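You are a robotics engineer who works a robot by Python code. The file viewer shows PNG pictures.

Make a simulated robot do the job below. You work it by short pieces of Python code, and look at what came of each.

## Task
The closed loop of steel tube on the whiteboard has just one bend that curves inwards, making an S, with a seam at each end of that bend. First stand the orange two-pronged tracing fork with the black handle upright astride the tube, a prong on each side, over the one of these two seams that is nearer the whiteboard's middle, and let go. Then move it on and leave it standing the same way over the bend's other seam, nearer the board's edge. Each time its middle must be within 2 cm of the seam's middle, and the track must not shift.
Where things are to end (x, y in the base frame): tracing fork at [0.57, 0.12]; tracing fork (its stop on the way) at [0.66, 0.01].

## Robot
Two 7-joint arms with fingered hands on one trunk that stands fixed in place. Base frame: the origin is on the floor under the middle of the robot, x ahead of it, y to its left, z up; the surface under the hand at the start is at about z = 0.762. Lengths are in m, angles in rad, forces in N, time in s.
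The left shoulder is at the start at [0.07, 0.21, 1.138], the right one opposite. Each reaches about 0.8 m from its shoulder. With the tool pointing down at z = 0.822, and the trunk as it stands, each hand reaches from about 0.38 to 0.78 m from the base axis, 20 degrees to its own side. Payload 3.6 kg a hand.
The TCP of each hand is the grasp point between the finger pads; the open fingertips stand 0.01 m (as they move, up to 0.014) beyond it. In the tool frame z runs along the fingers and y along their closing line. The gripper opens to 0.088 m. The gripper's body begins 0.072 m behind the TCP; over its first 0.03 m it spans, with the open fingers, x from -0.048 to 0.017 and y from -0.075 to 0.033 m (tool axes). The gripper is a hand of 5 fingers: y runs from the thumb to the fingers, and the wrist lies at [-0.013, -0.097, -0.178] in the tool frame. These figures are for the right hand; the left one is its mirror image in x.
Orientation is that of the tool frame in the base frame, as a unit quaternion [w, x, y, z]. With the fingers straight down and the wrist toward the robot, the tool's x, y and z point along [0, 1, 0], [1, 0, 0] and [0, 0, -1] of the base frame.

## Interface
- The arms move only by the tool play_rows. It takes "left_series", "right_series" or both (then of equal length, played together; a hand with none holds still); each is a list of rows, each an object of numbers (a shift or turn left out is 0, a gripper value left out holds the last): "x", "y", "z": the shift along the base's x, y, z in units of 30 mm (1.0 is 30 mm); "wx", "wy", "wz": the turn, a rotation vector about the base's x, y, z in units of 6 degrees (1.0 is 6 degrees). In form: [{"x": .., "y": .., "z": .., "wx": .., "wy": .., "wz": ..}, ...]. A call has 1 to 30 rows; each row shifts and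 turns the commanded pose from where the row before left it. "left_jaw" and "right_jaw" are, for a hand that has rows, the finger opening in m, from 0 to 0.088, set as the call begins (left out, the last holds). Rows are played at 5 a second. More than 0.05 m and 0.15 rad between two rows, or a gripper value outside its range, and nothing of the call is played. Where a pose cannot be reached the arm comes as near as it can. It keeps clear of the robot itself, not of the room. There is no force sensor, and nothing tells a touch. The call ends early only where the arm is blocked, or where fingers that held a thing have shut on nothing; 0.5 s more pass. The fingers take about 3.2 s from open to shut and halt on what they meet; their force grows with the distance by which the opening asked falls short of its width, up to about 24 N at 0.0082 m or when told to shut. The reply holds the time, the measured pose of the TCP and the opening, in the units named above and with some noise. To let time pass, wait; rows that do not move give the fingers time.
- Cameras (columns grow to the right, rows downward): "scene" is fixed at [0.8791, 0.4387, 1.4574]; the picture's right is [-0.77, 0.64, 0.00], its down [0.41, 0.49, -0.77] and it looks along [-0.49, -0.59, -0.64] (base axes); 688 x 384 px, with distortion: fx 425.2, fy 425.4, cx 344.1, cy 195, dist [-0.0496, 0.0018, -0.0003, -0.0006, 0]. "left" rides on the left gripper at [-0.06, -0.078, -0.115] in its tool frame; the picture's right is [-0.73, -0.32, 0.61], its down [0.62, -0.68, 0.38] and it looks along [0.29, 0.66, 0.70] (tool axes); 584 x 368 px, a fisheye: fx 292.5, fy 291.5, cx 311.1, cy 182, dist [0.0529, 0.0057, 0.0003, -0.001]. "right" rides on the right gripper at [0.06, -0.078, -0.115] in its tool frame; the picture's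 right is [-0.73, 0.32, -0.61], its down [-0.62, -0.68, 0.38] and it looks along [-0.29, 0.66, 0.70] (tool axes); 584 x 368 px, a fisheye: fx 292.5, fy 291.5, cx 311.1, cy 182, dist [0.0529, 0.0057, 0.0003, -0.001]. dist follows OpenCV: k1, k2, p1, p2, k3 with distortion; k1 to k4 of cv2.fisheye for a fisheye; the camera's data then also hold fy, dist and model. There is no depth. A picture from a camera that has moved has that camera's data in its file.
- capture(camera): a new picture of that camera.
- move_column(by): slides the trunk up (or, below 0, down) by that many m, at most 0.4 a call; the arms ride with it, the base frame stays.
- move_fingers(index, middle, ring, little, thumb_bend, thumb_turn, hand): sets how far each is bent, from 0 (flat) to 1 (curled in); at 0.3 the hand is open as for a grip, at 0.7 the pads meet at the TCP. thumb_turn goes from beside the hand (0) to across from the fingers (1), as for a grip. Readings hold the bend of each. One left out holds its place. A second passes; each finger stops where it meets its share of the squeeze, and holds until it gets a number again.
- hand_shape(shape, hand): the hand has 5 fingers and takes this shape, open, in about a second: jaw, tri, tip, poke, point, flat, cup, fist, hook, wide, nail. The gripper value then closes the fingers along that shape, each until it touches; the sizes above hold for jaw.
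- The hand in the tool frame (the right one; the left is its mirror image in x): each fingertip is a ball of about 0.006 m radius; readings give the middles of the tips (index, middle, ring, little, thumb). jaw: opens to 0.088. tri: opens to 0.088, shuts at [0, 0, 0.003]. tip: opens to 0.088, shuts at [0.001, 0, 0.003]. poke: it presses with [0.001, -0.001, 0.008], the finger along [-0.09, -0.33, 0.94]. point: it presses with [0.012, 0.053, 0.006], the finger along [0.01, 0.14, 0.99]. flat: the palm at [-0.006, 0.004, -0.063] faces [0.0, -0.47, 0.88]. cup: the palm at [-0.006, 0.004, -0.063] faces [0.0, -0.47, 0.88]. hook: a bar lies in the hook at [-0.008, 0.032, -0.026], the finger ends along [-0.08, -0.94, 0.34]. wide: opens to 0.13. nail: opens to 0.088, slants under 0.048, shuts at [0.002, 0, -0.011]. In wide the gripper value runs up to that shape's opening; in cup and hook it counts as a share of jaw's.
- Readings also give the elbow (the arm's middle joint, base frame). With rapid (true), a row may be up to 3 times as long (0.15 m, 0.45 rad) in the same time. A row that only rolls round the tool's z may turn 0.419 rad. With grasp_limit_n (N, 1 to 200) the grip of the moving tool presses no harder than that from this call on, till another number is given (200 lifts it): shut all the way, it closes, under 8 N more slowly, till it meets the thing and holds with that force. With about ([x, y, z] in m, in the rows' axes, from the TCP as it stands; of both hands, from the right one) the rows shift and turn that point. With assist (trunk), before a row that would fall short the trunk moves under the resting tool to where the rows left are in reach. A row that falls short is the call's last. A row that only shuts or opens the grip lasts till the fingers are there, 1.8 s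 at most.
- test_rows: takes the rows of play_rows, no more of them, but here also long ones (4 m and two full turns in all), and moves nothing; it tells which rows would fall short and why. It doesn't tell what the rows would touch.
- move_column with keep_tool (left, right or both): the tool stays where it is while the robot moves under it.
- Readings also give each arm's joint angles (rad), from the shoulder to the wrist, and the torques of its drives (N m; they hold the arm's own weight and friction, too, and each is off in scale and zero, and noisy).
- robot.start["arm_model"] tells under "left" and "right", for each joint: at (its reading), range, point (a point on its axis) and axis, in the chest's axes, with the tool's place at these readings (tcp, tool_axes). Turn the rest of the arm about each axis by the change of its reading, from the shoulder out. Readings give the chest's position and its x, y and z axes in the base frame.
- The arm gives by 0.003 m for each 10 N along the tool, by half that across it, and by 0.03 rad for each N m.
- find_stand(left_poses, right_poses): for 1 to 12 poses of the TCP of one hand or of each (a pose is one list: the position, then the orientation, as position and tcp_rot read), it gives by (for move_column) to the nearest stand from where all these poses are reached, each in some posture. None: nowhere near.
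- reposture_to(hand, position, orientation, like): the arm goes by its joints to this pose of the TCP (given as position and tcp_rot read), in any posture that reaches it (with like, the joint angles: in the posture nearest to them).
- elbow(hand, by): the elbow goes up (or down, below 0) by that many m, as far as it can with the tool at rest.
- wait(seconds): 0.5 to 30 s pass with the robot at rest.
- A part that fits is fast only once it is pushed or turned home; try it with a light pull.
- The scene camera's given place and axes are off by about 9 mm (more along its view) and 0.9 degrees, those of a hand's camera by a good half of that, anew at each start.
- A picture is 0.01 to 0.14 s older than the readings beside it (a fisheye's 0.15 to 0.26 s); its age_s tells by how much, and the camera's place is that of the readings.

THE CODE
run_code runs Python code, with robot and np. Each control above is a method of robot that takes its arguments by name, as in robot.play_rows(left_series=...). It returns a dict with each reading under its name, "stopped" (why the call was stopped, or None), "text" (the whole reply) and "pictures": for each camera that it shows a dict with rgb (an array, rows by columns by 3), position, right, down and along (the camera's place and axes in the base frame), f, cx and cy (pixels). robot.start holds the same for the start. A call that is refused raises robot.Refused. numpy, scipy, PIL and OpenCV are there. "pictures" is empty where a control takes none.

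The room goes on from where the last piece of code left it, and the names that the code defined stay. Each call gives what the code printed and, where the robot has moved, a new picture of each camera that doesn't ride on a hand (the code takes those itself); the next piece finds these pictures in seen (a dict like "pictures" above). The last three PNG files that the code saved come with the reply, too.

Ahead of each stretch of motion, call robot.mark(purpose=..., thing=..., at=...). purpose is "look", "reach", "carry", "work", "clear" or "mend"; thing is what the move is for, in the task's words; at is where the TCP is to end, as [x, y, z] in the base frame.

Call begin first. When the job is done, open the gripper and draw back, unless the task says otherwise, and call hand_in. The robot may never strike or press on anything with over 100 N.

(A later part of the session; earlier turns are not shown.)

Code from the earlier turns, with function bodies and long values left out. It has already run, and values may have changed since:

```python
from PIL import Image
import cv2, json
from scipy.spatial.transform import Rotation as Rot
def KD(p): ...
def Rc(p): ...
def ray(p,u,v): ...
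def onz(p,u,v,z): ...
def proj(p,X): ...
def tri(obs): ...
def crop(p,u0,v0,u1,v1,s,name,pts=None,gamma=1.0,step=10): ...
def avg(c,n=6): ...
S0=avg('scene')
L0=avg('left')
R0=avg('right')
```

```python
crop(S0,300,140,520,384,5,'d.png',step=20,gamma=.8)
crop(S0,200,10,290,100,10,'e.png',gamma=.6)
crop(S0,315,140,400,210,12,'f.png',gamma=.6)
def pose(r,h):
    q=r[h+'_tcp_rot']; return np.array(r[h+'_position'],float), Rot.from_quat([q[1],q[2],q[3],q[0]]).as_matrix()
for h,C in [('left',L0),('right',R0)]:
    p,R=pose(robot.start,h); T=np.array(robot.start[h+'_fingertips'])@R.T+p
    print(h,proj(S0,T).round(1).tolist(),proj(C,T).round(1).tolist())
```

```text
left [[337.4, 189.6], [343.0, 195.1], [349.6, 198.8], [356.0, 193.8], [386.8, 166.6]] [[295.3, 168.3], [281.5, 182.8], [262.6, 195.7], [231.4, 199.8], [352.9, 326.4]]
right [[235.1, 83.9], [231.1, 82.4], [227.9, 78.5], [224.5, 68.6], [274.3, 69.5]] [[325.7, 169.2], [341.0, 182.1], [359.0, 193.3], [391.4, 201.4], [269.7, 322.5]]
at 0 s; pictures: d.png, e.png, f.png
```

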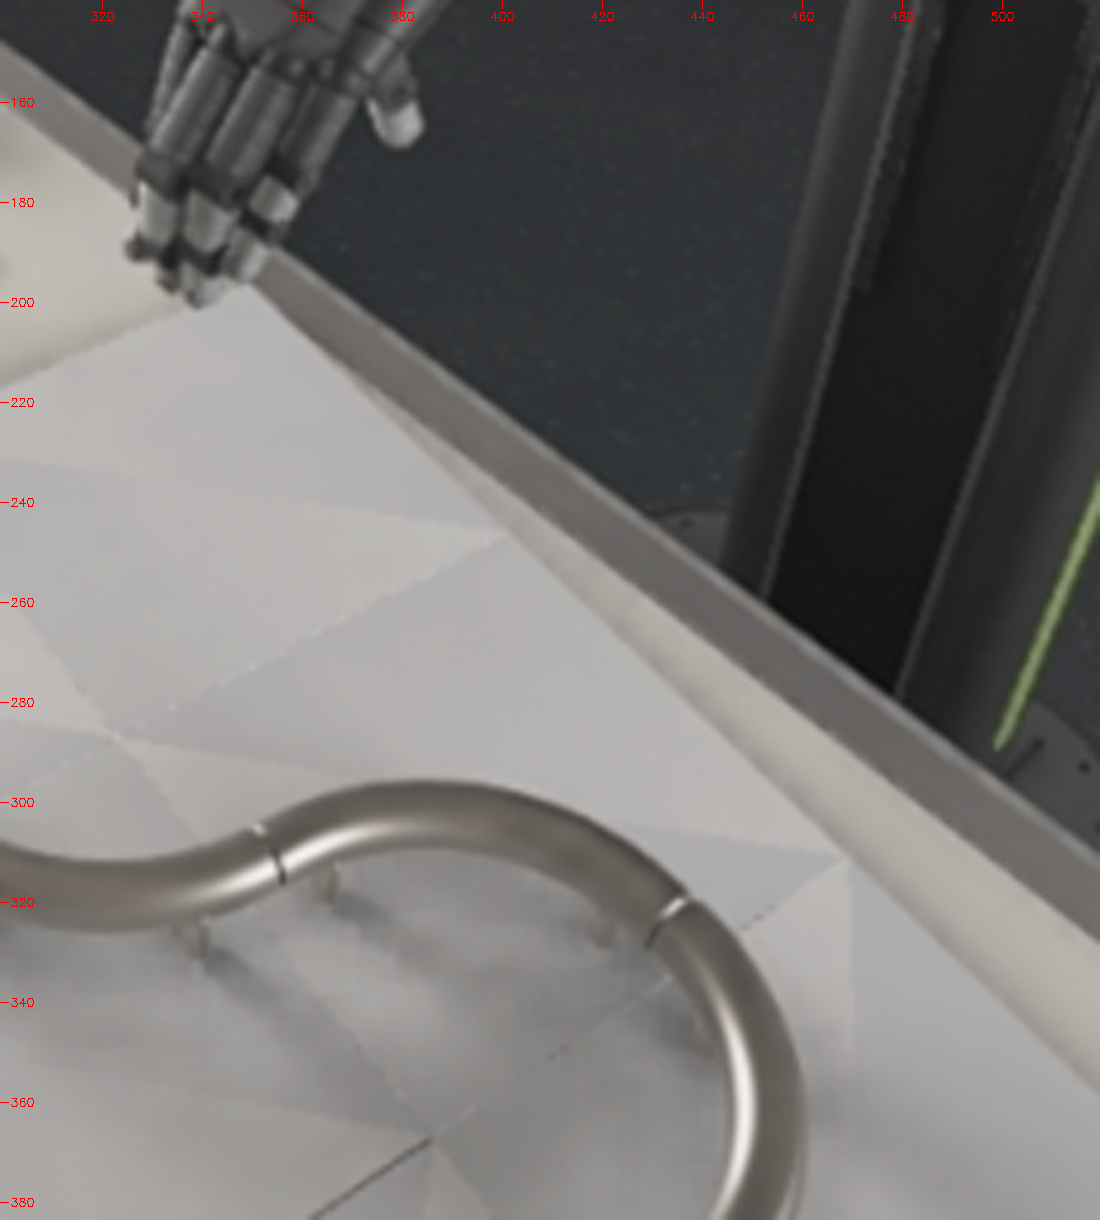

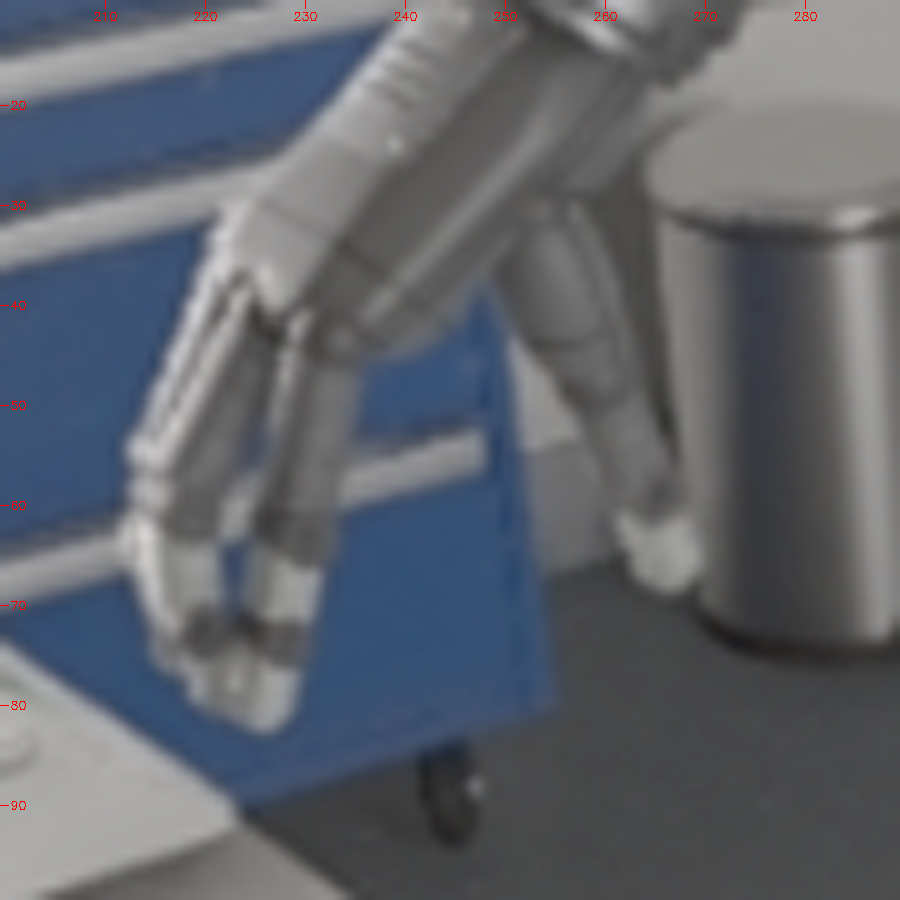

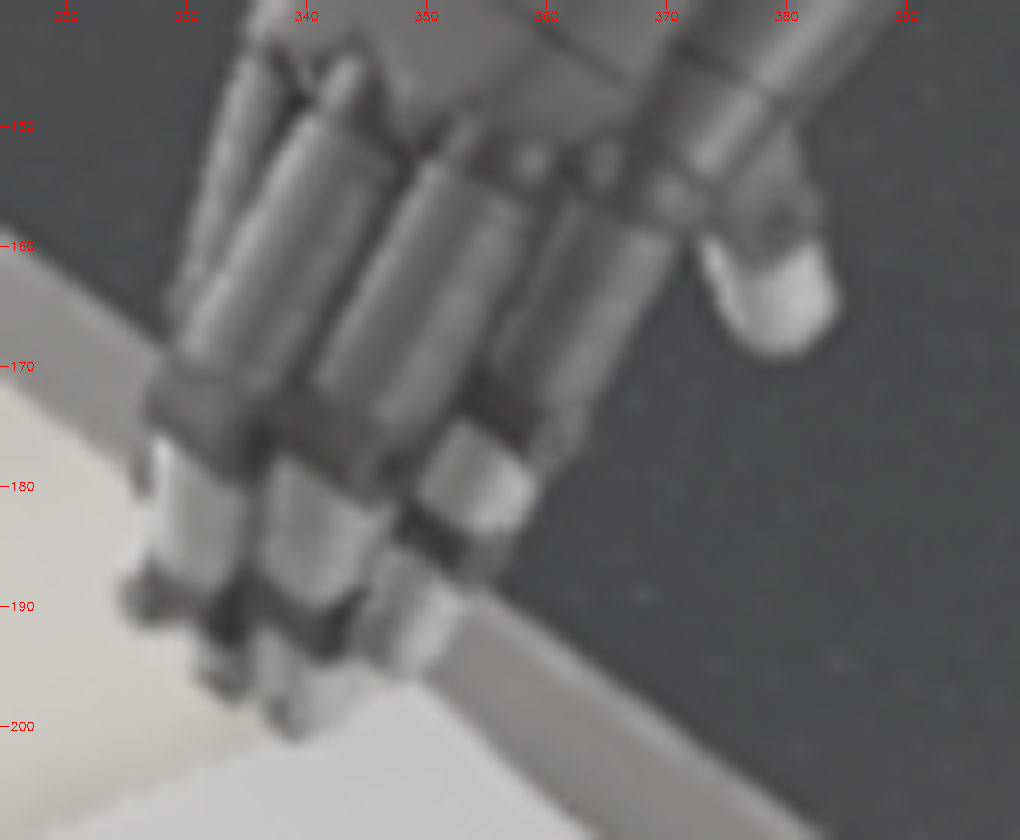

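```python
from scipy.optimize import least_squares
S0['cam']='scene';L0['cam']='left';R0['cam']='right'
CAL={c:np.zeros(6) for c in ['scene','left','right']}
def cor(p,cal=None):
    x=(cal or CAL)[p['cam']]; R=Rc(p); U,_,Vt=np.linalg.svd(R); R=U@Vt
    q=dict(p); q['position']=p['position']+R@x[:3]; R2=R@Rot.from_rotvec(x[3:]).as_matrix()
    q['right'],q['down'],q['along']=R2.T; return q
F={'star':[(S0,322.7,287),(L0,446.7,241),(R0,35,98.8)],
'c1':[(S0,236,244.5),(L0,526.5,107.5),(R0,163,153)],
'c2':[(S0,204.5,195.7),(R0,252.5,238.3)],
'v1':[(S0,190.3,264.3),(L0,484.3,70.3),(R0,202,120.3)],
'v2':[(S0,277,228.3),(L0,572,158.5),(R0,115.5,192.5)],
'v3':[(S0,228.5,336.5),(L0,388.5,139)],
'p1':[(S0,93.7,342),(L0,391,44.3),(R0,237,52)],
'p2':[(S0,72,348.5),(L0,386.5,36.5),(R0,249,50)],
'p3':[(S0,90.3,326.5),(L0,404.5,34.5),(R0,249,63.5)],
'p4':[(S0,72.7,331.3),(L0,400.3,28.3),(R0,256,60.5)],
'v4':[(S0,119.5,226.3),(R0,302.5,166.5)],
'v5':[(S0,141.5,284.5),(L0,450,43),(R0,234,97.5)],
'sm':[(S0,287.5,188),(R0,134.5,303)],
'vial1':[(S0,177.5,125.5),(R0,376.3,353)],
'vial2':[(S0,183.3,131.5),(R0,363,346)],
'seamA':[(S0,273.7,297.7),(L0,404.7,173.3),(R0,86.3,52.3)],
'seamB':[(S0,353.2,310.5),(L0,372.2,269.5),(R0,2.7,41)],
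}
TIPS=[('right',0,S0,226,79.5,1),('right',4,S0,266,65.5,1),('left',4,S0,379.5,164.7,1),('left',3,S0,347.5,192,1.2),
('right',0,R0,331,168.5,2.5),('right',1,R0,347,183,2.5),('right',2,R0,365,194,2.5),('right',4,R0,275,325,5),
('left',0,L0,292,165,2.5),('left',1,L0,276,179.5,2.5),('left',4,L0,350,326,5)]
KN=[]
for h,i,p,u,v,s in TIPS:
    pp,R=pose(robot.start,h); KN.append((p,R@np.array(robot.start[h+'_fingertips'][i])+pp,u,v,s))
def BA(verbose=True):
    global CAL,PT
    names=list(F); X0=np.array([tri([(cor(p),u,v) for p,u,v in F[n]])[0] for n in names])
    def res(x):
        cal={'scene':x[:6],'left':x[6:12],'right':x[12:18]}; X=x[18:].reshape(-1,3); r=[]; cc={}
        def g(p):
            if id(p) not in cc: cc[id(p)]=cor(p,cal)
            return cc[id(p)]
        for n,Xi in zip(names,X):
            for p,u,v in F[n]: r+=list((proj(g(p),Xi)[0]-[u,v])/.7)
        for p,Xi,u,v,s in KN: r+=list((proj(g(p),Xi)[0]-[u,v])/s)
        r+=list(x[:3]/[.006,.006,.01])+list(x[3:6]/.011)
        for o in (6,12): r+=list(x[o:o+3]/.0035)+list(x[o+3:o+6]/.007)
        return np.array(r)
    s=least_squares(res,np.r_[CAL['scene'],CAL['left'],CAL['right'],X0.ravel()],loss='soft_l1',x_scale=.01)
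    x=s.x; CAL={'scene':x[:6],'left':x[6:12],'right':x[12:18]}; PT=dict(zip(names,x[18:].reshape(-1,3)))
    print('cost',s.cost,len(s.fun)-len(x)); print({k:v.round(4).tolist() for k,v in CAL.items()})
    if verbose:
        for n in names: print(n,PT[n].round(4),[ (proj(cor(p),PT[n])[0]-[u,v]).round(1).tolist() for p,u,v in F[n]])
        print([(proj(cor(p),X)[0]-[u,v]).round(1).tolist() for p,X,u,v,s in KN])
BA()
print(tri([(cor(S0),196,173),(cor(R0),291.5,288)]))
for z in (.762,.77):
  for nm,uv in [('foot1',(196,172.5)),('foot2',(215.5,165))]:
    print(nm,onz(cor(S0),*uv,z))
```

```text
cost 15.587322338394102 61
{'scene': [0.0054, 0.0009, 0.014, -0.0027, 0.0108, -0.0024], 'left': [0.0025, 0.0014, 0.0016, -0.0042, -0.0029, 0.0004], 'right': [-0.0029, -0.0009, 0.0011, -0.0032, -0.0011, 0.0044]}
star [0.5612 0.0187 0.776 ] [[0.4, 0.2], [0.1, -0.7], [-0.4, 0.0]]
c1 [ 0.6359 -0.1906  0.7771] [[-0.5, -0.2], [0.0, 0.2], [-0.2, -0.0]]
c2 [ 0.6138 -0.3862  0.7752] [[-0.6, -0.2], [-0.4, 0.1]]
v1 [ 0.7355 -0.1994  0.7784] [[0.1, -0.2], [-0.1, 0.3], [0.3, 0.0]]
v2 [ 0.5388 -0.178   0.7736] [[-0.2, -0.0], [-0.1, -0.2], [-0.3, 0.2]]
v3 [ 0.7568 -0.0029  0.7779] [[-0.4, -0.2], [-0.1, 0.5]]
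p1 [ 0.9455 -0.1397  0.7811] [[-0.0, -0.1], [-0.3, 0.2], [0.1, 0.2]]
p2 [ 0.9796 -0.1511  0.7805] [[-0.2, -0.0], [-0.0, -0.4], [-1.0, 0.2]]
p3 [ 0.9412 -0.1763  0.7807] [[-0.3, -0.1], [0.2, -0.2], [-0.8, -0.0]]
p4 [ 0.9682 -0.1836  0.7816] [[0.5, 0.3], [-0.3, -0.3], [0.4, 0.2]]
v4 [ 0.8111 -0.4061  0.7769] [[0.4, 0.3], [0.5, -0.1]]
v5 [ 0.833  -0.2103  0.7795] [[0.2, 0.2], [0.6, 0.2], [0.7, -0.9]]
sm [ 0.4335 -0.2885  0.7659] [[0.2, 0.0], [0.1, -0.0]]
vial1 [ 0.5412 -0.6926  0.8035] [[0.1, 0.1], [0.1, -0.0]]
vial2 [ 0.5416 -0.6539  0.8025] [[-0.2, -0.2], [-0.2, 0.0]]
seamA [0.6591 0.009  0.8174] [[2.5, 0.1], [0.1, -0.1], [0.8, -0.1]]
seamB [0.5723 0.116  0.8171] [[-1.1, -0.1], [-0.1, 0.6], [0.1, -0.0]]
[[0.0, 0.4], [0.2, 0.1], [0.3, -0.3], [0.3, 0.0], [-0.2, 1.0], [-1.0, -0.6], [-0.9, -0.5], [2.2, -0.2], [-0.2, -0.4], [2.1, -0.2], [-1.5, -1.8]]
(array([ 0.58434943, -0.49344948,  0.76627846]), [0.0015249249663740168, 0.0015249249663737818])
foot1 [ 0.5821343  -0.50340052  0.762     ]
foot2 [ 0.52611855 -0.50066342  0.762     ]
foot1 [ 0.58547441 -0.49245864  0.77      ]
foot2 [ 0.53011221 -0.48975347  0.77      ]
at 0 s; pictures: none, as the robot has not moved
```

```python
FLAT=['star','c1','v1','v2','v3','p1','p2','p3','p4','v4','v5','c2']
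def BA(verbose=True):
    global CAL,PT
    names=list(F); X0=np.array([tri([(cor(p),u,v) for p,u,v in F[n]])[0] for n in names])
    fi=[names.index(n) for n in FLAT]
    def res(x):
        cal={'scene':x[:6],'left':x[6:12],'right':x[12:18]}; X=x[18:].reshape(-1,3); r=[]; cc={}
        def g(p):
            if id(p) not in cc: cc[id(p)]=cor(p,cal)
            return cc[id(p)]
        for n,Xi in zip(names,X):
            for p,u,v in F[n]: r+=list((proj(g(p),Xi)[0]-[u,v])/.7)
        for p,Xi,u,v,s in KN: r+=list((proj(g(p),Xi)[0]-[u,v])/s)
        r+=list(x[:3]/[.006,.006,.01])+list(x[3:6]/.011)
        for o in (6,12): r+=list(x[o:o+3]/.0035)+list(x[o+3:o+6]/.007)
        r+=list((X[fi,2]-X[fi,2].mean())/.0012)
        return np.array(r)
    s=least_squares(res,np.r_[CAL['scene'],CAL['left'],CAL['right'],X0.ravel()],loss='soft_l1',x_scale=.01)
    x=s.x; CAL={'scene':x[:6],'left':x[6:12],'right':x[12:18]}; PT=dict(zip(names,x[18:].reshape(-1,3)))
    print('cost',s.cost,len(s.fun)-len(x)); print({k:v.round(4).tolist() for k,v in CAL.items()})
    if verbose:
        for n in names: print(n,PT[n].round(4),[ (proj(cor(p),PT[n])[0]-[u,v]).round(1).tolist() for p,u,v in F[n]])
        print([(proj(cor(p),X)[0]-[u,v]).round(1).tolist() for p,X,u,v,s in KN])
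BA()
S=cor(S0)
print(tri([(S,196,173),(cor(R0),291.5,288)]))
zb=.765
f1=onz(S,196,172.5,zb);f2=onz(S,215.5,165,zb); c=(f1+f2)/2; print(f1,f2,c)
def height_at(p,xy,u,v):
    o,d=ray(p,u,v); t=np.dot(np.array(xy[:2])-o[:2],d[:2])/np.dot(d[:2],d[:2]); X=o+t*d; return X.round(4),round(t,3)
print('top',height_at(S,c,190,101.7)); print('handle base',height_at(S,c,198.7,138.7))
print('cap low',height_at(S,c,191.6,110.5))
print('body front top',height_at(S,c+[0,.012,0],200.5,141.7));print('body front bottom',height_at(S,c+[0,.012,0],203.5,154.5))
print('handle edges',height_at(S,c,190.1,125.5),height_at(S,c,200.4,123.3))
print('cap edges',height_at(S,c,184.6,106),height_at(S,c,196.3,103.5))
# ortho views
def ortho(p,x0,x1,y0,y1,z,res=.0004):
    xs=np.arange(x1,x0,-res);ys=np.arange(y1,y0,-res); Y,X=np.meshgrid(ys,xs)
    uv=proj(p,np.c_[X.ravel(),Y.ravel(),np.full(X.size,z)]).reshape(X.shape+(2,)).astype(np.float32)
    a=cv2.remap(p['rgb'],uv[...,0],uv[...,1],cv2.INTER_CUBIC)
    for x in np.arange(np.ceil(x0/.02)*.02,x1,.02):
        i=int((x1-x)/res); cv2.line(a,(0,i),(10,i),(255,0,0),1); cv2.putText(a,'%.2f'%x,(12,i+4),0,.4,(255,0,0),1)
    for y in np.arange(np.ceil(y0/.02)*.02,y1,.02):
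        j=int((y1-y)/res); cv2.line(a,(j,0),(j,10),(255,0,0),1); cv2.putText(a,'%.2f'%y,(j-14,22),0,.4,(255,0,0),1)
    return a
zt=PT['seamA'][2]
Image.fromarray(np.hstack([ortho(cor(p),.46,.76,-.10,.22,zt,.0005) for p in (S0,L0,R0)])).save('a.png')
```

```text
cost 19.11839596310422 73
{'scene': [0.0031, 0.0038, 0.012, 0.0015, 0.015, -0.0072], 'left': [0.002, 0.0004, 0.0018, -0.0101, 0.0021, 0.0038], 'right': [-0.0025, -0.0022, 0.0009, -0.0107, -0.0047, 0.0024]}
star [0.5592 0.0187 0.775 ] [[0.2, 0.1], [0.0, -0.7], [-0.5, 0.0]]
c1 [ 0.6339 -0.1909  0.7752] [[-0.5, -0.2], [-0.0, 0.2], [-0.1, 0.0]]
c2 [ 0.6112 -0.3864  0.7748] [[-0.4, -0.6], [-0.3, -0.1]]
v1 [ 0.734  -0.2     0.7753] [[0.1, -0.1], [-0.2, 0.3], [0.4, 0.1]]
v2 [ 0.5363 -0.1779  0.7742] [[-0.1, -0.5], [-0.0, -0.4], [-0.5, -0.1]]
v3 [ 0.7553 -0.0029  0.7751] [[-0.5, -0.3], [-0.1, 0.5]]
p1 [ 0.9449 -0.1406  0.7756] [[-0.1, 0.1], [-0.1, 0.3], [0.1, 0.4]]
p2 [ 0.9789 -0.1519  0.7753] [[-0.2, 0.0], [-0.0, -0.4], [-1.0, 0.3]]
p3 [ 0.9405 -0.1772  0.7755] [[-0.3, 0.1], [0.3, -0.1], [-0.8, 0.1]]
p4 [ 0.9679 -0.1847  0.7757] [[0.4, 0.6], [-0.2, -0.2], [0.4, 0.5]]
v4 [ 0.8093 -0.4066  0.7747] [[0.5, -0.0], [0.6, -0.4]]
v5 [ 0.8318 -0.2111  0.7753] [[0.2, 0.3], [0.7, 0.3], [0.7, -0.7]]
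sm [ 0.431  -0.2886  0.7659] [[0.3, 0.0], [0.1, -0.1]]
vial1 [ 0.5389 -0.6952  0.8016] [[0.1, 0.1], [0.1, -0.0]]
vial2 [ 0.5394 -0.6562  0.8007] [[-0.2, -0.2], [-0.2, 0.0]]
seamA [0.6577 0.0089 0.8154] [[2.3, 0.1], [0.1, -0.1], [0.7, -0.1]]
seamB [0.5709 0.1162 0.8158] [[-1.5, -0.0], [-0.1, 0.6], [-0.0, -0.0]]
[[0.2, 0.5], [0.3, 0.5], [-0.0, -0.0], [0.2, -0.2], [0.1, 1.0], [-0.7, -0.6], [-0.6, -0.5], [2.0, 0.0], [-0.9, -0.4], [1.4, -0.2], [-1.3, -1.6]]
(array([ 0.58209771, -0.49466742,  0.76442512]), [0.0016160197355280692, 0.0016160197355279968])
[ 0.58194026 -0.49811039  0.765     ] [ 0.52592196 -0.49596031  0.765     ] [ 0.55393111 -0.49703535  0.765     ]
top (array([ 0.5542, -0.4971,  0.9641]), np.float64(1.097))
handle base (array([ 0.5541, -0.4971,  0.8599]), np.float64(1.147))
cap low (array([ 0.5551, -0.4974,  0.9407]), np.float64(1.108))
body front top (array([ 0.5553, -0.4855,  0.8571]), np.float64(1.139))
body front bottom (array([ 0.5553, -0.4855,  0.8179]), np.float64(1.159))
handle edges (array([ 0.5663, -0.5011,  0.9013]), np.float64(1.126)) (array([ 0.5424, -0.4929,  0.9023]), np.float64(1.126))
cap edges (array([ 0.5679, -0.5016,  0.9555]), np.float64(1.101)) (array([ 0.5416, -0.4926,  0.9569]), np.float64(1.1))
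at 0 s; pictures: a.png
```

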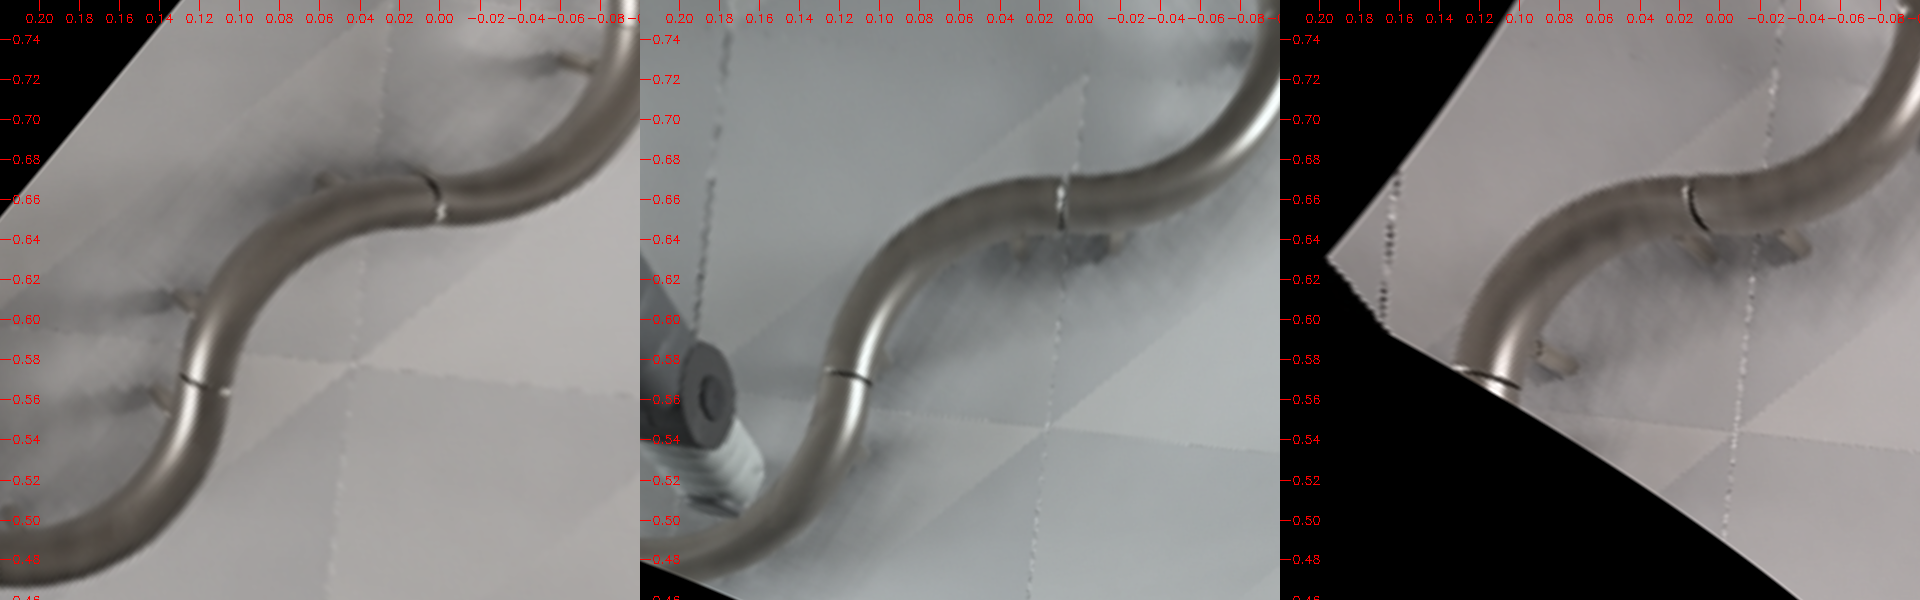

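```python
RD=np.array([[0,1,0],[1,0,0],[0,0,-1.]]).T
def Ry(deg): return Rot.from_euler('z',deg,degrees=True).as_matrix()@RD
def quat(R):
    q=Rot.from_matrix(R).as_quat(); return [q[3],q[0],q[1],q[2]]
def row(p0,R0_,p1,R1):
    d=(np.array(p1)-p0)/.03; w=Rot.from_matrix(R1@R0_.T).as_rotvec()/np.radians(6)
    return dict(zip(['x','y','z','wx','wy','wz'],[float(a) for a in np.r_[d,w]]))
def rows_of(poses): return [row(*poses[i],*poses[i+1]) for i in range(len(poses)-1)]
CUR={h:pose(robot.start,h) for h in ('left','right')}
for y0,dB in [(-2,90),(-20,90),(-2,-90)]:
    ps=[CUR['right'],(np.array([.554,-.495,1.0]),Ry(y0)),(np.array([.554,-.495,.928]),Ry(y0)),(np.array([.554,-.495,1.02]),Ry(y0)),
    (np.array([.658,.01,1.02]),Ry(y0-4)),(np.array([.658,.01,.93]),Ry(y0-4)),(np.array([.658,.01,1.02]),Ry(y0-4)),
    (np.array([.63,.08,1.02]),Ry(y0-4+dB/2)),(np.array([.571,.116,1.02]),Ry(y0-4+dB)),(np.array([.571,.116,.93]),Ry(y0-4+dB)),(np.array([.571,.116,1.05]),Ry(y0-4+dB))]
    print(y0,dB,robot.test_rows(right_series=rows_of(ps))['text'])
def campose(h,p,R):
    C=L0 if h=='left' else R0; p0,R0_=pose(robot.start,h); q=dict(C); T=R@R0_.T
    q['position']=p+T@(C['position']-p0)
    for k in ['right','down','along']: q[k]=T@C[k]
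    return q
for pl,yw in [((.47,.33,1.05),0),((.47,.33,1.05),-30),((.47,.33,1.05),-45),((.47,.33,1.05),-60),((.47,.33,1.0),-60)]:
    q=campose('left',np.array(pl),Ry(yw))
    print(pl,yw,q['position'].round(3),proj(q,[[.658,.009,.775],[.658,.009,.97],[.571,.116,.775],[.571,.116,.97]]).round().tolist())
    print(robot.test_rows(left_series=rows_of([CUR['left'],(np.array(pl),Ry(yw))]))['text'])
```

```text
-2 90 right hand would fall short: row 4, 5, 6, 7, 8, 9, 10 (row 4: joint 1, 2 at its end (1 is at the shoulder); short by 0.159 m and 0.017 rad; another posture of the arm reaches the last pose; with assist the robot looks for a place from which the rows are in reach)
right fingertips at the last pose, as now bent (base frame): [[0.571, 0.167, 1.05], [0.585, 0.166, 1.049], [0.599, 0.165, 1.052], [0.611, 0.162, 1.068], [0.565, 0.068, 1.051]]
-20 90 right hand would fall short: row 4, 5, 6, 7, 8, 9, 10 (row 4: joint 1, 2 at its end (1 is at the shoulder); short by 0.188 m and 0.017 rad; the last pose is in reach with the trunk moved by -0.05 m; with assist the robot looks for a place from which the rows are in reach)
right fingertips at the last pose, as now bent (base frame): [[0.586, 0.164, 1.05], [0.599, 0.16, 1.049], [0.612, 0.154, 1.052], [0.623, 0.147, 1.068], [0.55, 0.072, 1.051]]
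-2 -90 right hand would fall short: row 4, 5, 6, 7, 8, 9, 10 (row 4: joint 1, 2 at its end (1 is at the shoulder); short by 0.159 m and 0.017 rad; no clear posture reaches the last pose from here; with assist the robot looks for a place from which the rows are in reach)
right fingertips at the last pose, as now bent (base frame): [[0.57, 0.068, 1.05], [0.556, 0.069, 1.049], [0.543, 0.07, 1.052], [0.53, 0.074, 1.068], [0.576, 0.167, 1.051]]
(0.47, 0.33, 1.05) 0 [0.391 0.271 1.165] [[525.0, 60.0], [503.0, -50.0], [520.0, 133.0], [503.0, 23.0]]
every row is in reach
left fingertips at the last pose, as now bent (base frame): [[0.518, 0.327, 1.048], [0.519, 0.341, 1.047], [0.519, 0.355, 1.05], [0.517, 0.368, 1.066], [0.419, 0.332, 1.049]]
(0.47, 0.33, 1.05) -30 [0.372 0.318 1.165] [[418.0, 74.0], [366.0, -10.0], [441.0, 129.0], [388.0, 39.0]]
every row is in reach
left fingertips at the last pose, as now bent (base frame): [[0.509, 0.303, 1.048], [0.517, 0.315, 1.047], [0.524, 0.327, 1.05], [0.528, 0.339, 1.066], [0.426, 0.357, 1.049]]
(0.47, 0.33, 1.05) -45 [0.373 0.344 1.165] [[373.0, 95.0], [312.0, 24.0], [405.0, 141.0], [342.0, 62.0]]
every row is in reach
left fingertips at the last pose, as now bent (base frame): [[0.5, 0.294, 1.048], [0.511, 0.303, 1.047], [0.52, 0.313, 1.05], [0.528, 0.324, 1.066], [0.433, 0.368, 1.049]]
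(0.47, 0.33, 1.05) -60 [0.38  0.368 1.165] [[334.0, 124.0], [267.0, 64.0], [374.0, 159.0], [301.0, 91.0]]
every row is in reach
left fingertips at the last pose, as now bent (base frame): [[0.489, 0.287, 1.048], [0.502, 0.293, 1.047], [0.514, 0.3, 1.05], [0.524, 0.309, 1.066], [0.444, 0.375, 1.049]]
(0.47, 0.33, 1.0) -60 [0.38  0.368 1.115] [[320.0, 111.0], [245.0, 45.0], [359.0, 145.0], [274.0, 66.0]]
every row is in reach
left fingertips at the last pose, as now bent (base frame): [[0.489, 0.287, 0.998], [0.502, 0.293, 0.997], [0.514, 0.3, 1.0], [0.524, 0.309, 1.016], [0.444, 0.375, 0.999]]
at 0 s; pictures: scene
```

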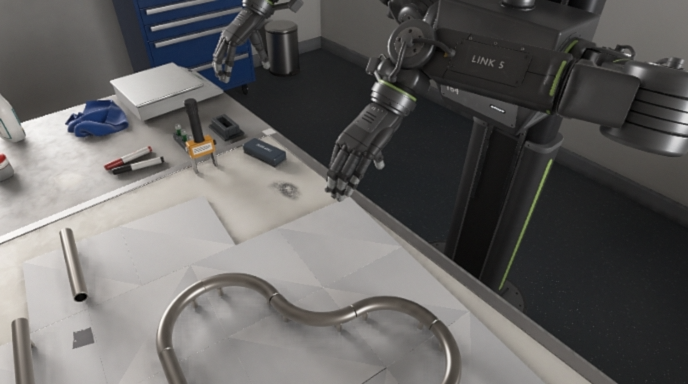

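```python
AM=robot.start['arm_model']; CP=np.array(robot.start['chest position']); CA=np.array(robot.start['chest axes']).T
def fk(h,q,dz=0):
    m=AM[h]; R=np.eye(3); t=np.zeros(3); pts=[];axs=[]
    for i in range(7):
        a=np.array(m['axis'][i]);a=a/np.linalg.norm(a); p=np.array(m['point'][i])
        pts.append(CA@(R@p+t)+CP+[0,0,dz]); axs.append(CA@R@a)
        Ri=cv2.Rodrigues(a*(q[i]-m['at'][i]))[0]; t=t+R@(p-Ri@p); R=R@Ri
    return CA@(R@np.array(m['tcp'])+t)+CP+[0,0,dz], CA@R@np.array(m['tool_axes']).T, np.array(pts),np.array(axs)
print(fk('right',AM['right']['at'])[:2])
def ik(h,p,R,q,dz=0,it=60):
    lo,hi=np.array(AM[h]['range']).T; q=np.array(q,float)
    for _ in range(it):
        pp,RR,pts,axs=fk(h,q,dz); e=np.r_[p-pp,.3*Rot.from_matrix(R@RR.T).as_rotvec()]
        if np.linalg.norm(e)<1e-4: break
        J=np.vstack([np.cross(axs,pp-pts).T,.3*axs.T]); dq=J.T@np.linalg.solve(J@J.T+1e-4*np.eye(6),e)
        dq*=min(1,.3/np.abs(dq).max()); q=np.clip(q+dq,lo,hi)
    return q,np.linalg.norm(e)
rng=np.random.default_rng(0); lo,hi=np.array(AM['right']['range']).T
for dz in (0,.1,.2):
    for nm,p,yw in [('fork',(.554,-.495,.93),-2),('fork hi',(.554,-.495,1.01),-2),('A hi',(.658,.01,1.01),-6),('A',(.658,.01,.935),-6),('B hi',(.571,.116,1.01),84),('B',(.571,.116,.935),84)]:
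        sol=[]
        for k in range(40):
            q,e=ik('right',np.array(p),Ry(yw),rng.uniform(lo,hi)*.7,dz,40)
            if e<1e-3: sol.append((np.minimum(q-lo,hi-q).min(),q))
        sol.sort(key=lambda s:-s[0])
        print(dz,nm,len(sol),[(round(s[0],2),s[1].round(2).tolist(),fk('right',s[1],dz)[2][3].round(2).tolist()) for s in sol[:1]])
```

```text
(array([ 0.48149795, -0.32574637,  1.08141115]), array([[-4.01750000e-04,  1.00000937e+00,  1.19986000e-03],
       [ 1.00000075e+00,  3.96670000e-04,  1.99260000e-04],
       [ 2.01500000e-04,  1.20054000e-03, -1.00000988e+00]]))
0 fork 22 [(np.float64(0.41), [-0.75, 2.05, 0.26, 1.45, 1.97, -0.46, 0.09], [0.19, -0.48, 1.23])]
0 fork hi 22 [(np.float64(0.56), [-0.59, 2.01, 0.35, 1.44, 1.91, -0.71, 0.09], [0.17, -0.49, 1.24])]
0 A hi 2 [(np.float64(0.13), [1.73, 0.12, -1.68, 1.11, 1.17, -1.28, 1.18], [0.37, -0.22, 1.18])]
0 A 4 [(np.float64(0.19), [1.94, -0.06, -2.38, 1.12, 1.62, -0.81, 1.36], [0.36, -0.17, 1.23])]
0 B hi 12 [(np.float64(0.42), [1.84, 0.02, -1.92, 0.98, -0.73, 0.94, 2.4], [0.37, -0.19, 1.21])]
0 B 12 [(np.float64(0.42), [1.53, 0.05, -1.58, 0.99, 1.91, -0.99, -0.65], [0.38, -0.2, 1.12])]
0.1 fork 24 [(np.float64(0.79), [1.19, 1.28, -1.5, 1.36, 1.41, -0.62, 0.18], [0.18, -0.5, 1.2])]
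0.1 fork hi 24 [(np.float64(0.67), [1.69, 1.33, -1.88, 1.44, 1.51, -0.74, 0.19], [0.17, -0.5, 1.24])]
0.1 A hi 6 [(np.float64(0.44), [1.75, 0.05, -2.09, 1.11, -1.84, 0.97, -1.77], [0.37, -0.2, 1.28])]
0.1 A 21 [(np.float64(0.27), [1.32, 0.08, -1.57, 1.01, 0.76, -1.14, 1.23], [0.37, -0.21, 1.16])]
0.1 B hi 24 [(np.float64(0.45), [1.48, 0.05, -1.59, 0.98, 1.9, -0.96, -0.67], [0.38, -0.2, 1.21])]
0.1 B 18 [(np.float64(0.41), [1.33, 0.01, -1.58, 0.87, 1.84, -0.9, -0.78], [0.37, -0.18, 1.17])]
0.2 fork 28 [(np.float64(0.94), [0.86, 1.11, -1.29, 1.12, 1.41, -0.47, 0.06], [0.2, -0.47, 1.24])]
0.2 fork hi 25 [(np.float64(0.88), [1.28, 1.26, -1.68, 1.32, 1.46, -0.54, 0.19], [0.19, -0.49, 1.3])]
0.2 A hi 16 [(np.float64(0.42), [1.41, 0.05, -1.85, 0.96, 0.93, -0.99, 1.34], [0.37, -0.2, 1.28])]
0.2 A 16 [(np.float64(0.35), [1.21, -0.05, -1.75, 0.69, 0.79, -0.88, 1.26], [0.35, -0.17, 1.22])]
0.2 B hi 15 [(np.float64(0.38), [1.22, -0.03, -1.42, 0.8, 1.67, -0.95, -0.82], [0.36, -0.17, 1.24])]
0.2 B 21 [(np.float64(0.21), [1.16, -0.19, -1.61, 0.41, 1.98, -0.85, -1.15], [0.34, -0.12, 1.22])]
at 0 s; pictures: none, as the robot has not moved
```

```python
q0=np.array(AM['right']['at'])
for dz in (0,.12):
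  for seed in ([1.2,1.28,-1.3,1.4,1.3,-.9,.2],[1.6,1.3,-1.7,1.44,1.45,-.8,.2],[2.0,1.3,-2.1,1.44,1.6,-.7,.2]):
    q1,e=ik('right',np.array([.552,-.493,1.03]),Ry(-2),seed,dz)
    print(dz,q1.round(2),round(e,4),'elbow',fk('right',q1,dz)[2][3].round(2))
    print('   ',[fk('right',q0+(q1-q0)*s,dz)[0].round(3).tolist() for s in np.linspace(0,1,7)])
    q=q1.copy(); out=[]
    W=[((.552,-.493,1.03),-2),((.554,-.495,.93),-2),((.554,-.495,1.0),-2),((.658,.01,1.01),-6),((.658,.01,.938),-6),((.658,.01,1.01),-6),((.571,.116,1.01),84),((.571,.116,.938),84),((.571,.116,1.05),84)]
    for (a,ya),(b,yb) in zip(W[:-1],W[1:]):
        for s in np.linspace(0,1,15): q,e=ik('right',np.array(a)*(1-s)+np.array(b)*s,Ry(ya+(yb-ya)*s),q,dz)
        out.append((round(float(np.minimum(q-lo,hi-q).min()),2),int(np.minimum(q-lo,hi-q).argmin())+1,round(float(e),3)))
    print('   ',out)
```

```text
0 [ 1.43  1.32 -1.17  1.44  1.41 -1.19  0.14] 0.0 elbow [ 0.17 -0.5   1.13]
    [[0.481, -0.326, 1.081], [0.48, -0.412, 1.096], [0.473, -0.474, 1.087], [0.476, -0.508, 1.063], [0.492, -0.516, 1.038], [0.52, -0.508, 1.024], [0.552, -0.493, 1.03]]
    [(0.5, 6, 0.0), (0.31, 6, 0.0), (0.01, 6, 0.0), (0.11, 6, 0.0), (0.01, 6, 0.0), (0.15, 6, 0.0), (0.25, 6, 0.0), (0.09, 6, 0.0)]
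0 [ 1.78  1.34 -1.61  1.44  1.5  -1.1   0.15] 0.0 elbow [ 0.17 -0.5   1.16]
    [[0.481, -0.326, 1.081], [0.475, -0.419, 1.093], [0.465, -0.481, 1.076], [0.47, -0.508, 1.046], [0.491, -0.508, 1.02], [0.522, -0.497, 1.012], [0.552, -0.493, 1.03]]
    [(0.58, 6, 0.0), (0.39, 6, 0.0), (0.12, 6, 0.0), (0.21, 6, 0.0), (0.12, 6, 0.0), (0.22, 6, 0.0), (0.33, 6, 0.0), (0.16, 6, 0.0)]
0 [ 2.14  1.32 -2.07  1.44  1.61 -1.01  0.15] 0.0 elbow [ 0.16 -0.5   1.18]
    [[0.481, -0.326, 1.081], [0.47, -0.426, 1.087], [0.46, -0.483, 1.062], [0.47, -0.498, 1.024], [0.497, -0.488, 0.999], [0.529, -0.478, 0.999], [0.552, -0.493, 1.03]]
    [(0.41, 3, 0.0), (0.47, 3, 0.0), (0.29, 6, 0.0), (0.39, 6, 0.0), (0.29, 6, 0.0), (0.31, 6, 0.0), (0.41, 6, 0.0), (0.24, 6, 0.0)]
0.12 [ 1.2   1.34 -1.27  1.46  1.39 -0.86  0.18] 0.0 elbow [ 0.16 -0.5   1.23]
    [[0.481, -0.326, 1.201], [0.484, -0.409, 1.199], [0.481, -0.47, 1.174], [0.483, -0.505, 1.134], [0.497, -0.515, 1.089], [0.521, -0.507, 1.052], [0.552, -0.493, 1.03]]
    [(0.8, 6, 0.0), (0.63, 6, 0.0), (0.12, 6, 0.0), (0.26, 6, 0.0), (0.12, 6, 0.0), (0.31, 6, 0.0), (0.37, 2, 0.0), (0.26, 6, 0.0)]
0.12 [ 1.56  1.35 -1.72  1.46  1.47 -0.78  0.2 ] 0.0 elbow [ 0.17 -0.5   1.25]
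    [[0.481, -0.326, 1.201], [0.479, -0.417, 1.196], [0.472, -0.479, 1.164], [0.476, -0.506, 1.117], [0.494, -0.508, 1.071], [0.521, -0.497, 1.039], [0.552, -0.493, 1.03]]
    [(0.76, 3, 0.0), (0.72, 6, 0.0), (0.25, 6, 0.0), (0.37, 6, 0.0), (0.25, 6, 0.0), (0.41, 6, 0.0), (0.39, 2, 0.0), (0.36, 6, 0.0)]
0.12 [ 1.92  1.32 -2.17  1.46  1.56 -0.68  0.21] 0.0001 elbow [ 0.17 -0.5   1.28]
    [[0.481, -0.326, 1.201], [0.474, -0.423, 1.191], [0.466, -0.481, 1.15], [0.473, -0.497, 1.095], [0.496, -0.486, 1.049], [0.525, -0.476, 1.024], [0.552, -0.493, 1.03]]
    [(0.34, 3, 0.0), (0.37, 3, 0.0), (0.4, 6, 0.0), (0.42, 2, 0.0), (0.4, 6, 0.0), (0.44, 2, 0.0), (0.39, 2, 0.0), (0.43, 6, 0.0)]
at 0 s; pictures: none, as the robot has not moved
```

```python
robot.mark(purpose='reach',thing='tracing fork',at=[.554,-.495,.928])
r=robot.reposture_to(hand='right',position=[.553,-.494,1.03],orientation=quat(Ry(-2)),like=[1.9,1.33,-1.78,1.44,1.54,-1.07,.15])
print(r['text'])
def shot(c,n=5):
    p=avg(c,n); p['cam']=c; return p
R1=shot('right');S1=shot('scene')
crop(R1,0,0,584,368,2,'a.png',step=20)
crop(R1,150,200,330,368,6,'b.png',gamma=.7)
```

```text
t: 3.9
left_position: [0.5166, 0.0543, 1.0489]
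left_tcp_rot: [-0.001, 0.707, 0.708, 0.0]
left_grip_width: 0.0881
left_shape: jaw
left_bend: [0.3, 0.3, 0.3, 0.3, 0.3, 0.97]
left_fingertips: [[-0.0053, 0.0492, 0.0012], [0.0085, 0.0497, 0.003], [0.0237, 0.0497, 0.0003], [0.0359, 0.0482, -0.0163], [0.0007, -0.0499, 0.0014]]
left_joint angles: [1.943, 0.557, -1.703, 1.944, 1.248, -1.405, 1.429]
left_joint torques: [8.88, 0.08, 4.85, -0.82, -0.74, -0.17, 0.03]
left_elbow: [0.3271, 0.3493, 1.2324]
right_position: [0.5524, -0.4952, 1.0307]
right_tcp_rot: [-0.002, 0.72, 0.694, 0.001]
right_grip_width: 0.0877
right_shape: jaw
right_bend: [0.3, 0.3, 0.3, 0.3, 0.3, 0.97]
right_fingertips: [[0.0055, 0.0487, 0.0022], [-0.0087, 0.0505, 0.0034], [-0.0222, 0.05, -0.0004], [-0.0368, 0.0472, -0.0164], [0.0003, -0.0491, 0.001]]
right_joint angles: [1.861, 1.346, -1.696, 1.445, 1.527, -1.094, 0.15]
right_joint torques: [7.37, -1.42, 3.64, 1.08, 0.12, 0.3, -0.02]
right_elbow: [0.1626, -0.5028, 1.1583]
trunk travel left (down, up): [-0.673, 0.267]
chest position: [0.0033, -0.0013, 1.1359]
chest axes: [[1.0, 0.0, -0.0027], [0.0, 1.0, 0.0013], [0.0027, -0.0013, 1.0]]
at 4 s; pictures: scene, a.png, b.png
```

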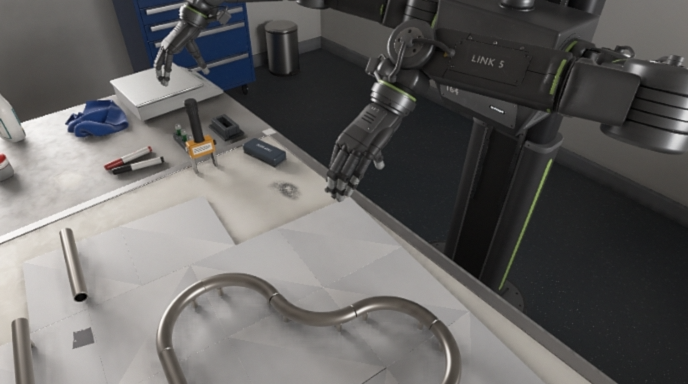

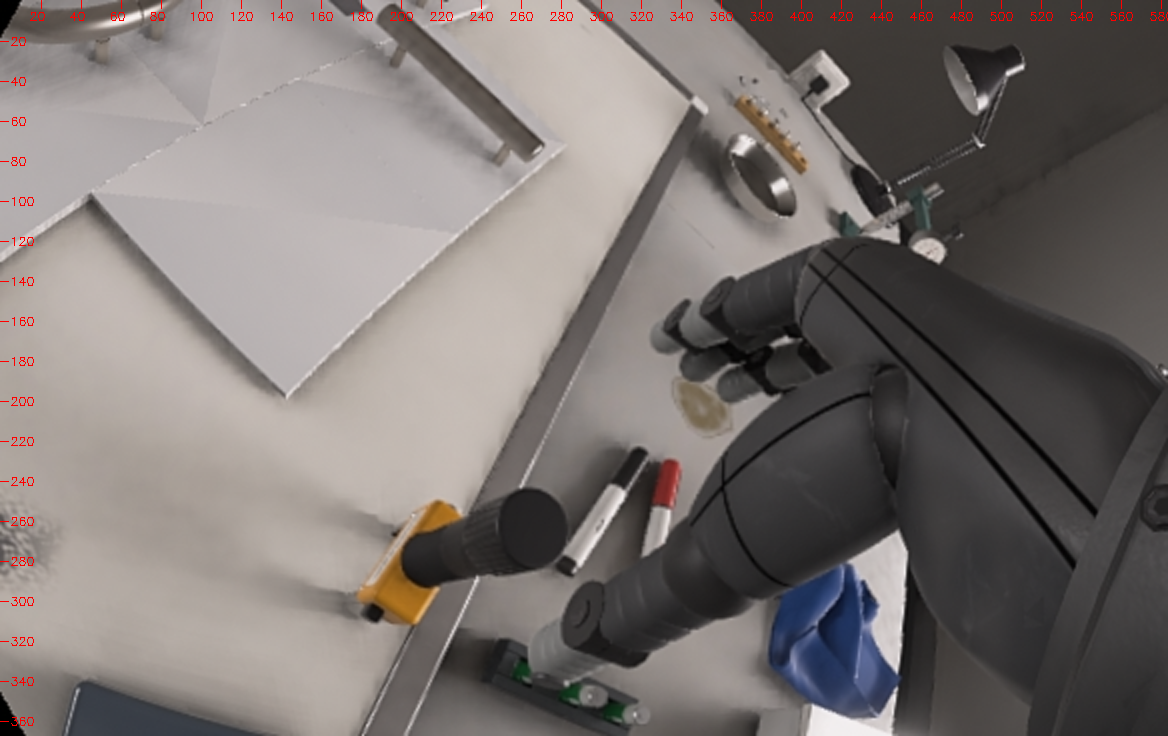

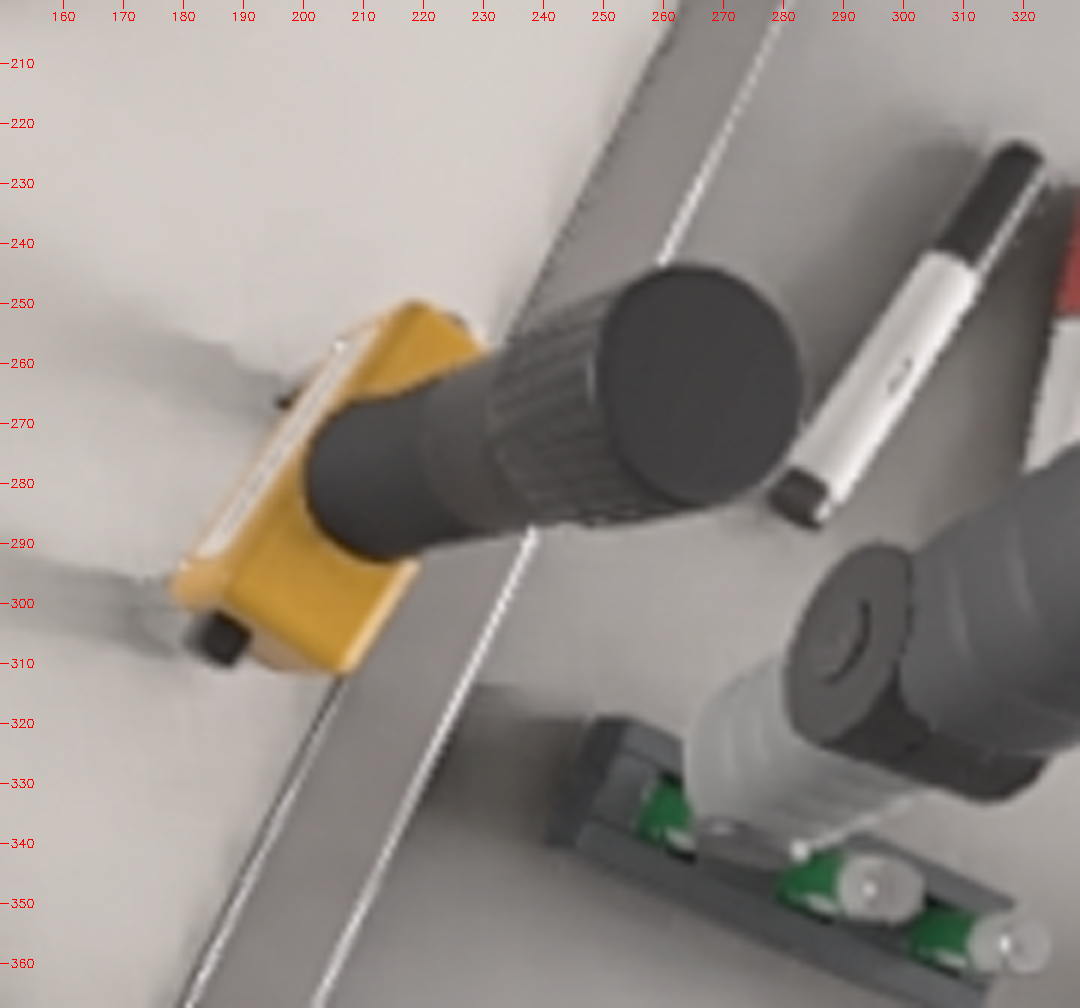

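```python
r1=r
F['c1'].append((R1,45.5,96)); F['c2'].append((R1,142.5,197.5)); F['v1'].append((R1,101,62)); F['v4'].append((R1,228.5,116.5))
F['vial1'].append((R1,318.7,357)); F['vial2'].append((R1,296.5,348))
F['top']=[(S0,190,101.7),(R1,266.3,263.5)]
BA()
crop(S1,140,20,240,183,7,'a.png',gamma=.6,pts=proj(cor(S1),np.array(r['right_fingertips'])@pose(r,'right')[1].T+pose(r,'right')[0]))
crop(R1,0,30,290,220,5,'b.png',step=10)
Image.fromarray(np.hstack([ortho(cor(R1),.49,.62,-.56,-.44,z,.0002) for z in (PT['top'][2],.859)]+[ortho(cor(S0),.49,.62,-.56,-.44,.859,.0002)])).save('c.png')
```

```text
cost 23.33580399731064 86
{'scene': [0.0036, 0.0039, 0.0053, 0.0004, 0.0141, -0.0082], 'left': [0.0023, 0.0005, 0.0017, -0.0109, 0.0006, 0.0017], 'right': [-0.0031, -0.0019, 0.0003, -0.0099, -0.0008, 0.0001]}
star [0.56   0.0191 0.7722] [[0.2, 0.0], [0.1, -0.6], [-0.5, -0.1]]
c1 [ 0.6362 -0.1918  0.7726] [[-0.6, -0.1], [-0.2, 0.1], [0.3, -0.1], [-0.5, 0.4]]
c2 [ 0.6136 -0.3894  0.7718] [[-0.5, -0.6], [0.1, 0.1], [-0.4, -0.1]]
v1 [ 0.7371 -0.2008  0.7729] [[-0.0, -0.0], [-0.3, 0.2], [0.7, -0.0], [-0.3, 0.4]]
v2 [ 0.5374 -0.1788  0.7717] [[-0.1, -0.5], [-0.0, -0.2], [-0.3, -0.1]]
v3 [ 0.758  -0.0023  0.7724] [[-0.4, -0.3], [-0.1, 0.5]]
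p1 [ 0.9496 -0.1407  0.773 ] [[0.0, 0.1], [-0.1, 0.3], [0.2, 0.4]]
p2 [ 0.984  -0.152   0.7726] [[-0.1, 0.1], [0.0, -0.5], [-0.8, 0.3]]
p3 [ 0.9453 -0.1776  0.7729] [[-0.2, 0.1], [0.3, -0.2], [-0.7, 0.1]]
p4 [ 0.9729 -0.1851  0.773 ] [[0.5, 0.7], [-0.2, -0.3], [0.5, 0.5]]
v4 [ 0.8139 -0.4107  0.7719] [[0.0, -0.2], [1.3, -0.0], [-0.5, -0.2]]
v5 [ 0.8356 -0.2119  0.7727] [[0.3, 0.4], [0.7, 0.3], [0.9, -0.6]]
sm [ 0.4313 -0.29    0.7635] [[0.4, 0.0], [0.2, -0.1]]
vial1 [ 0.5406 -0.7004  0.7993] [[0.2, 0.0], [-0.1, -0.1], [0.1, -0.0]]
vial2 [ 0.5405 -0.6607  0.7983] [[0.1, -0.3], [-0.5, 0.2], [0.3, -0.3]]
seamA [0.6594 0.0093 0.8127] [[2.3, 0.1], [0.1, -0.0], [1.0, -0.2]]
seamB [0.5716 0.1173 0.8128] [[-1.6, 0.0], [0.0, 0.7], [-0.0, -0.2]]
top [ 0.5551 -0.5049  0.9615] [[-0.3, -0.1], [-0.1, 0.0]]
[[1.3, 0.7], [1.1, 0.8], [-0.4, -0.2], [0.1, -0.7], [0.0, 0.8], [-0.9, -0.8], [-1.0, -0.7], [2.2, -1.1], [-0.8, -0.7], [1.5, -0.6], [-1.8, -1.8]]
at 4 s; pictures: a.png, b.png, c.png
```

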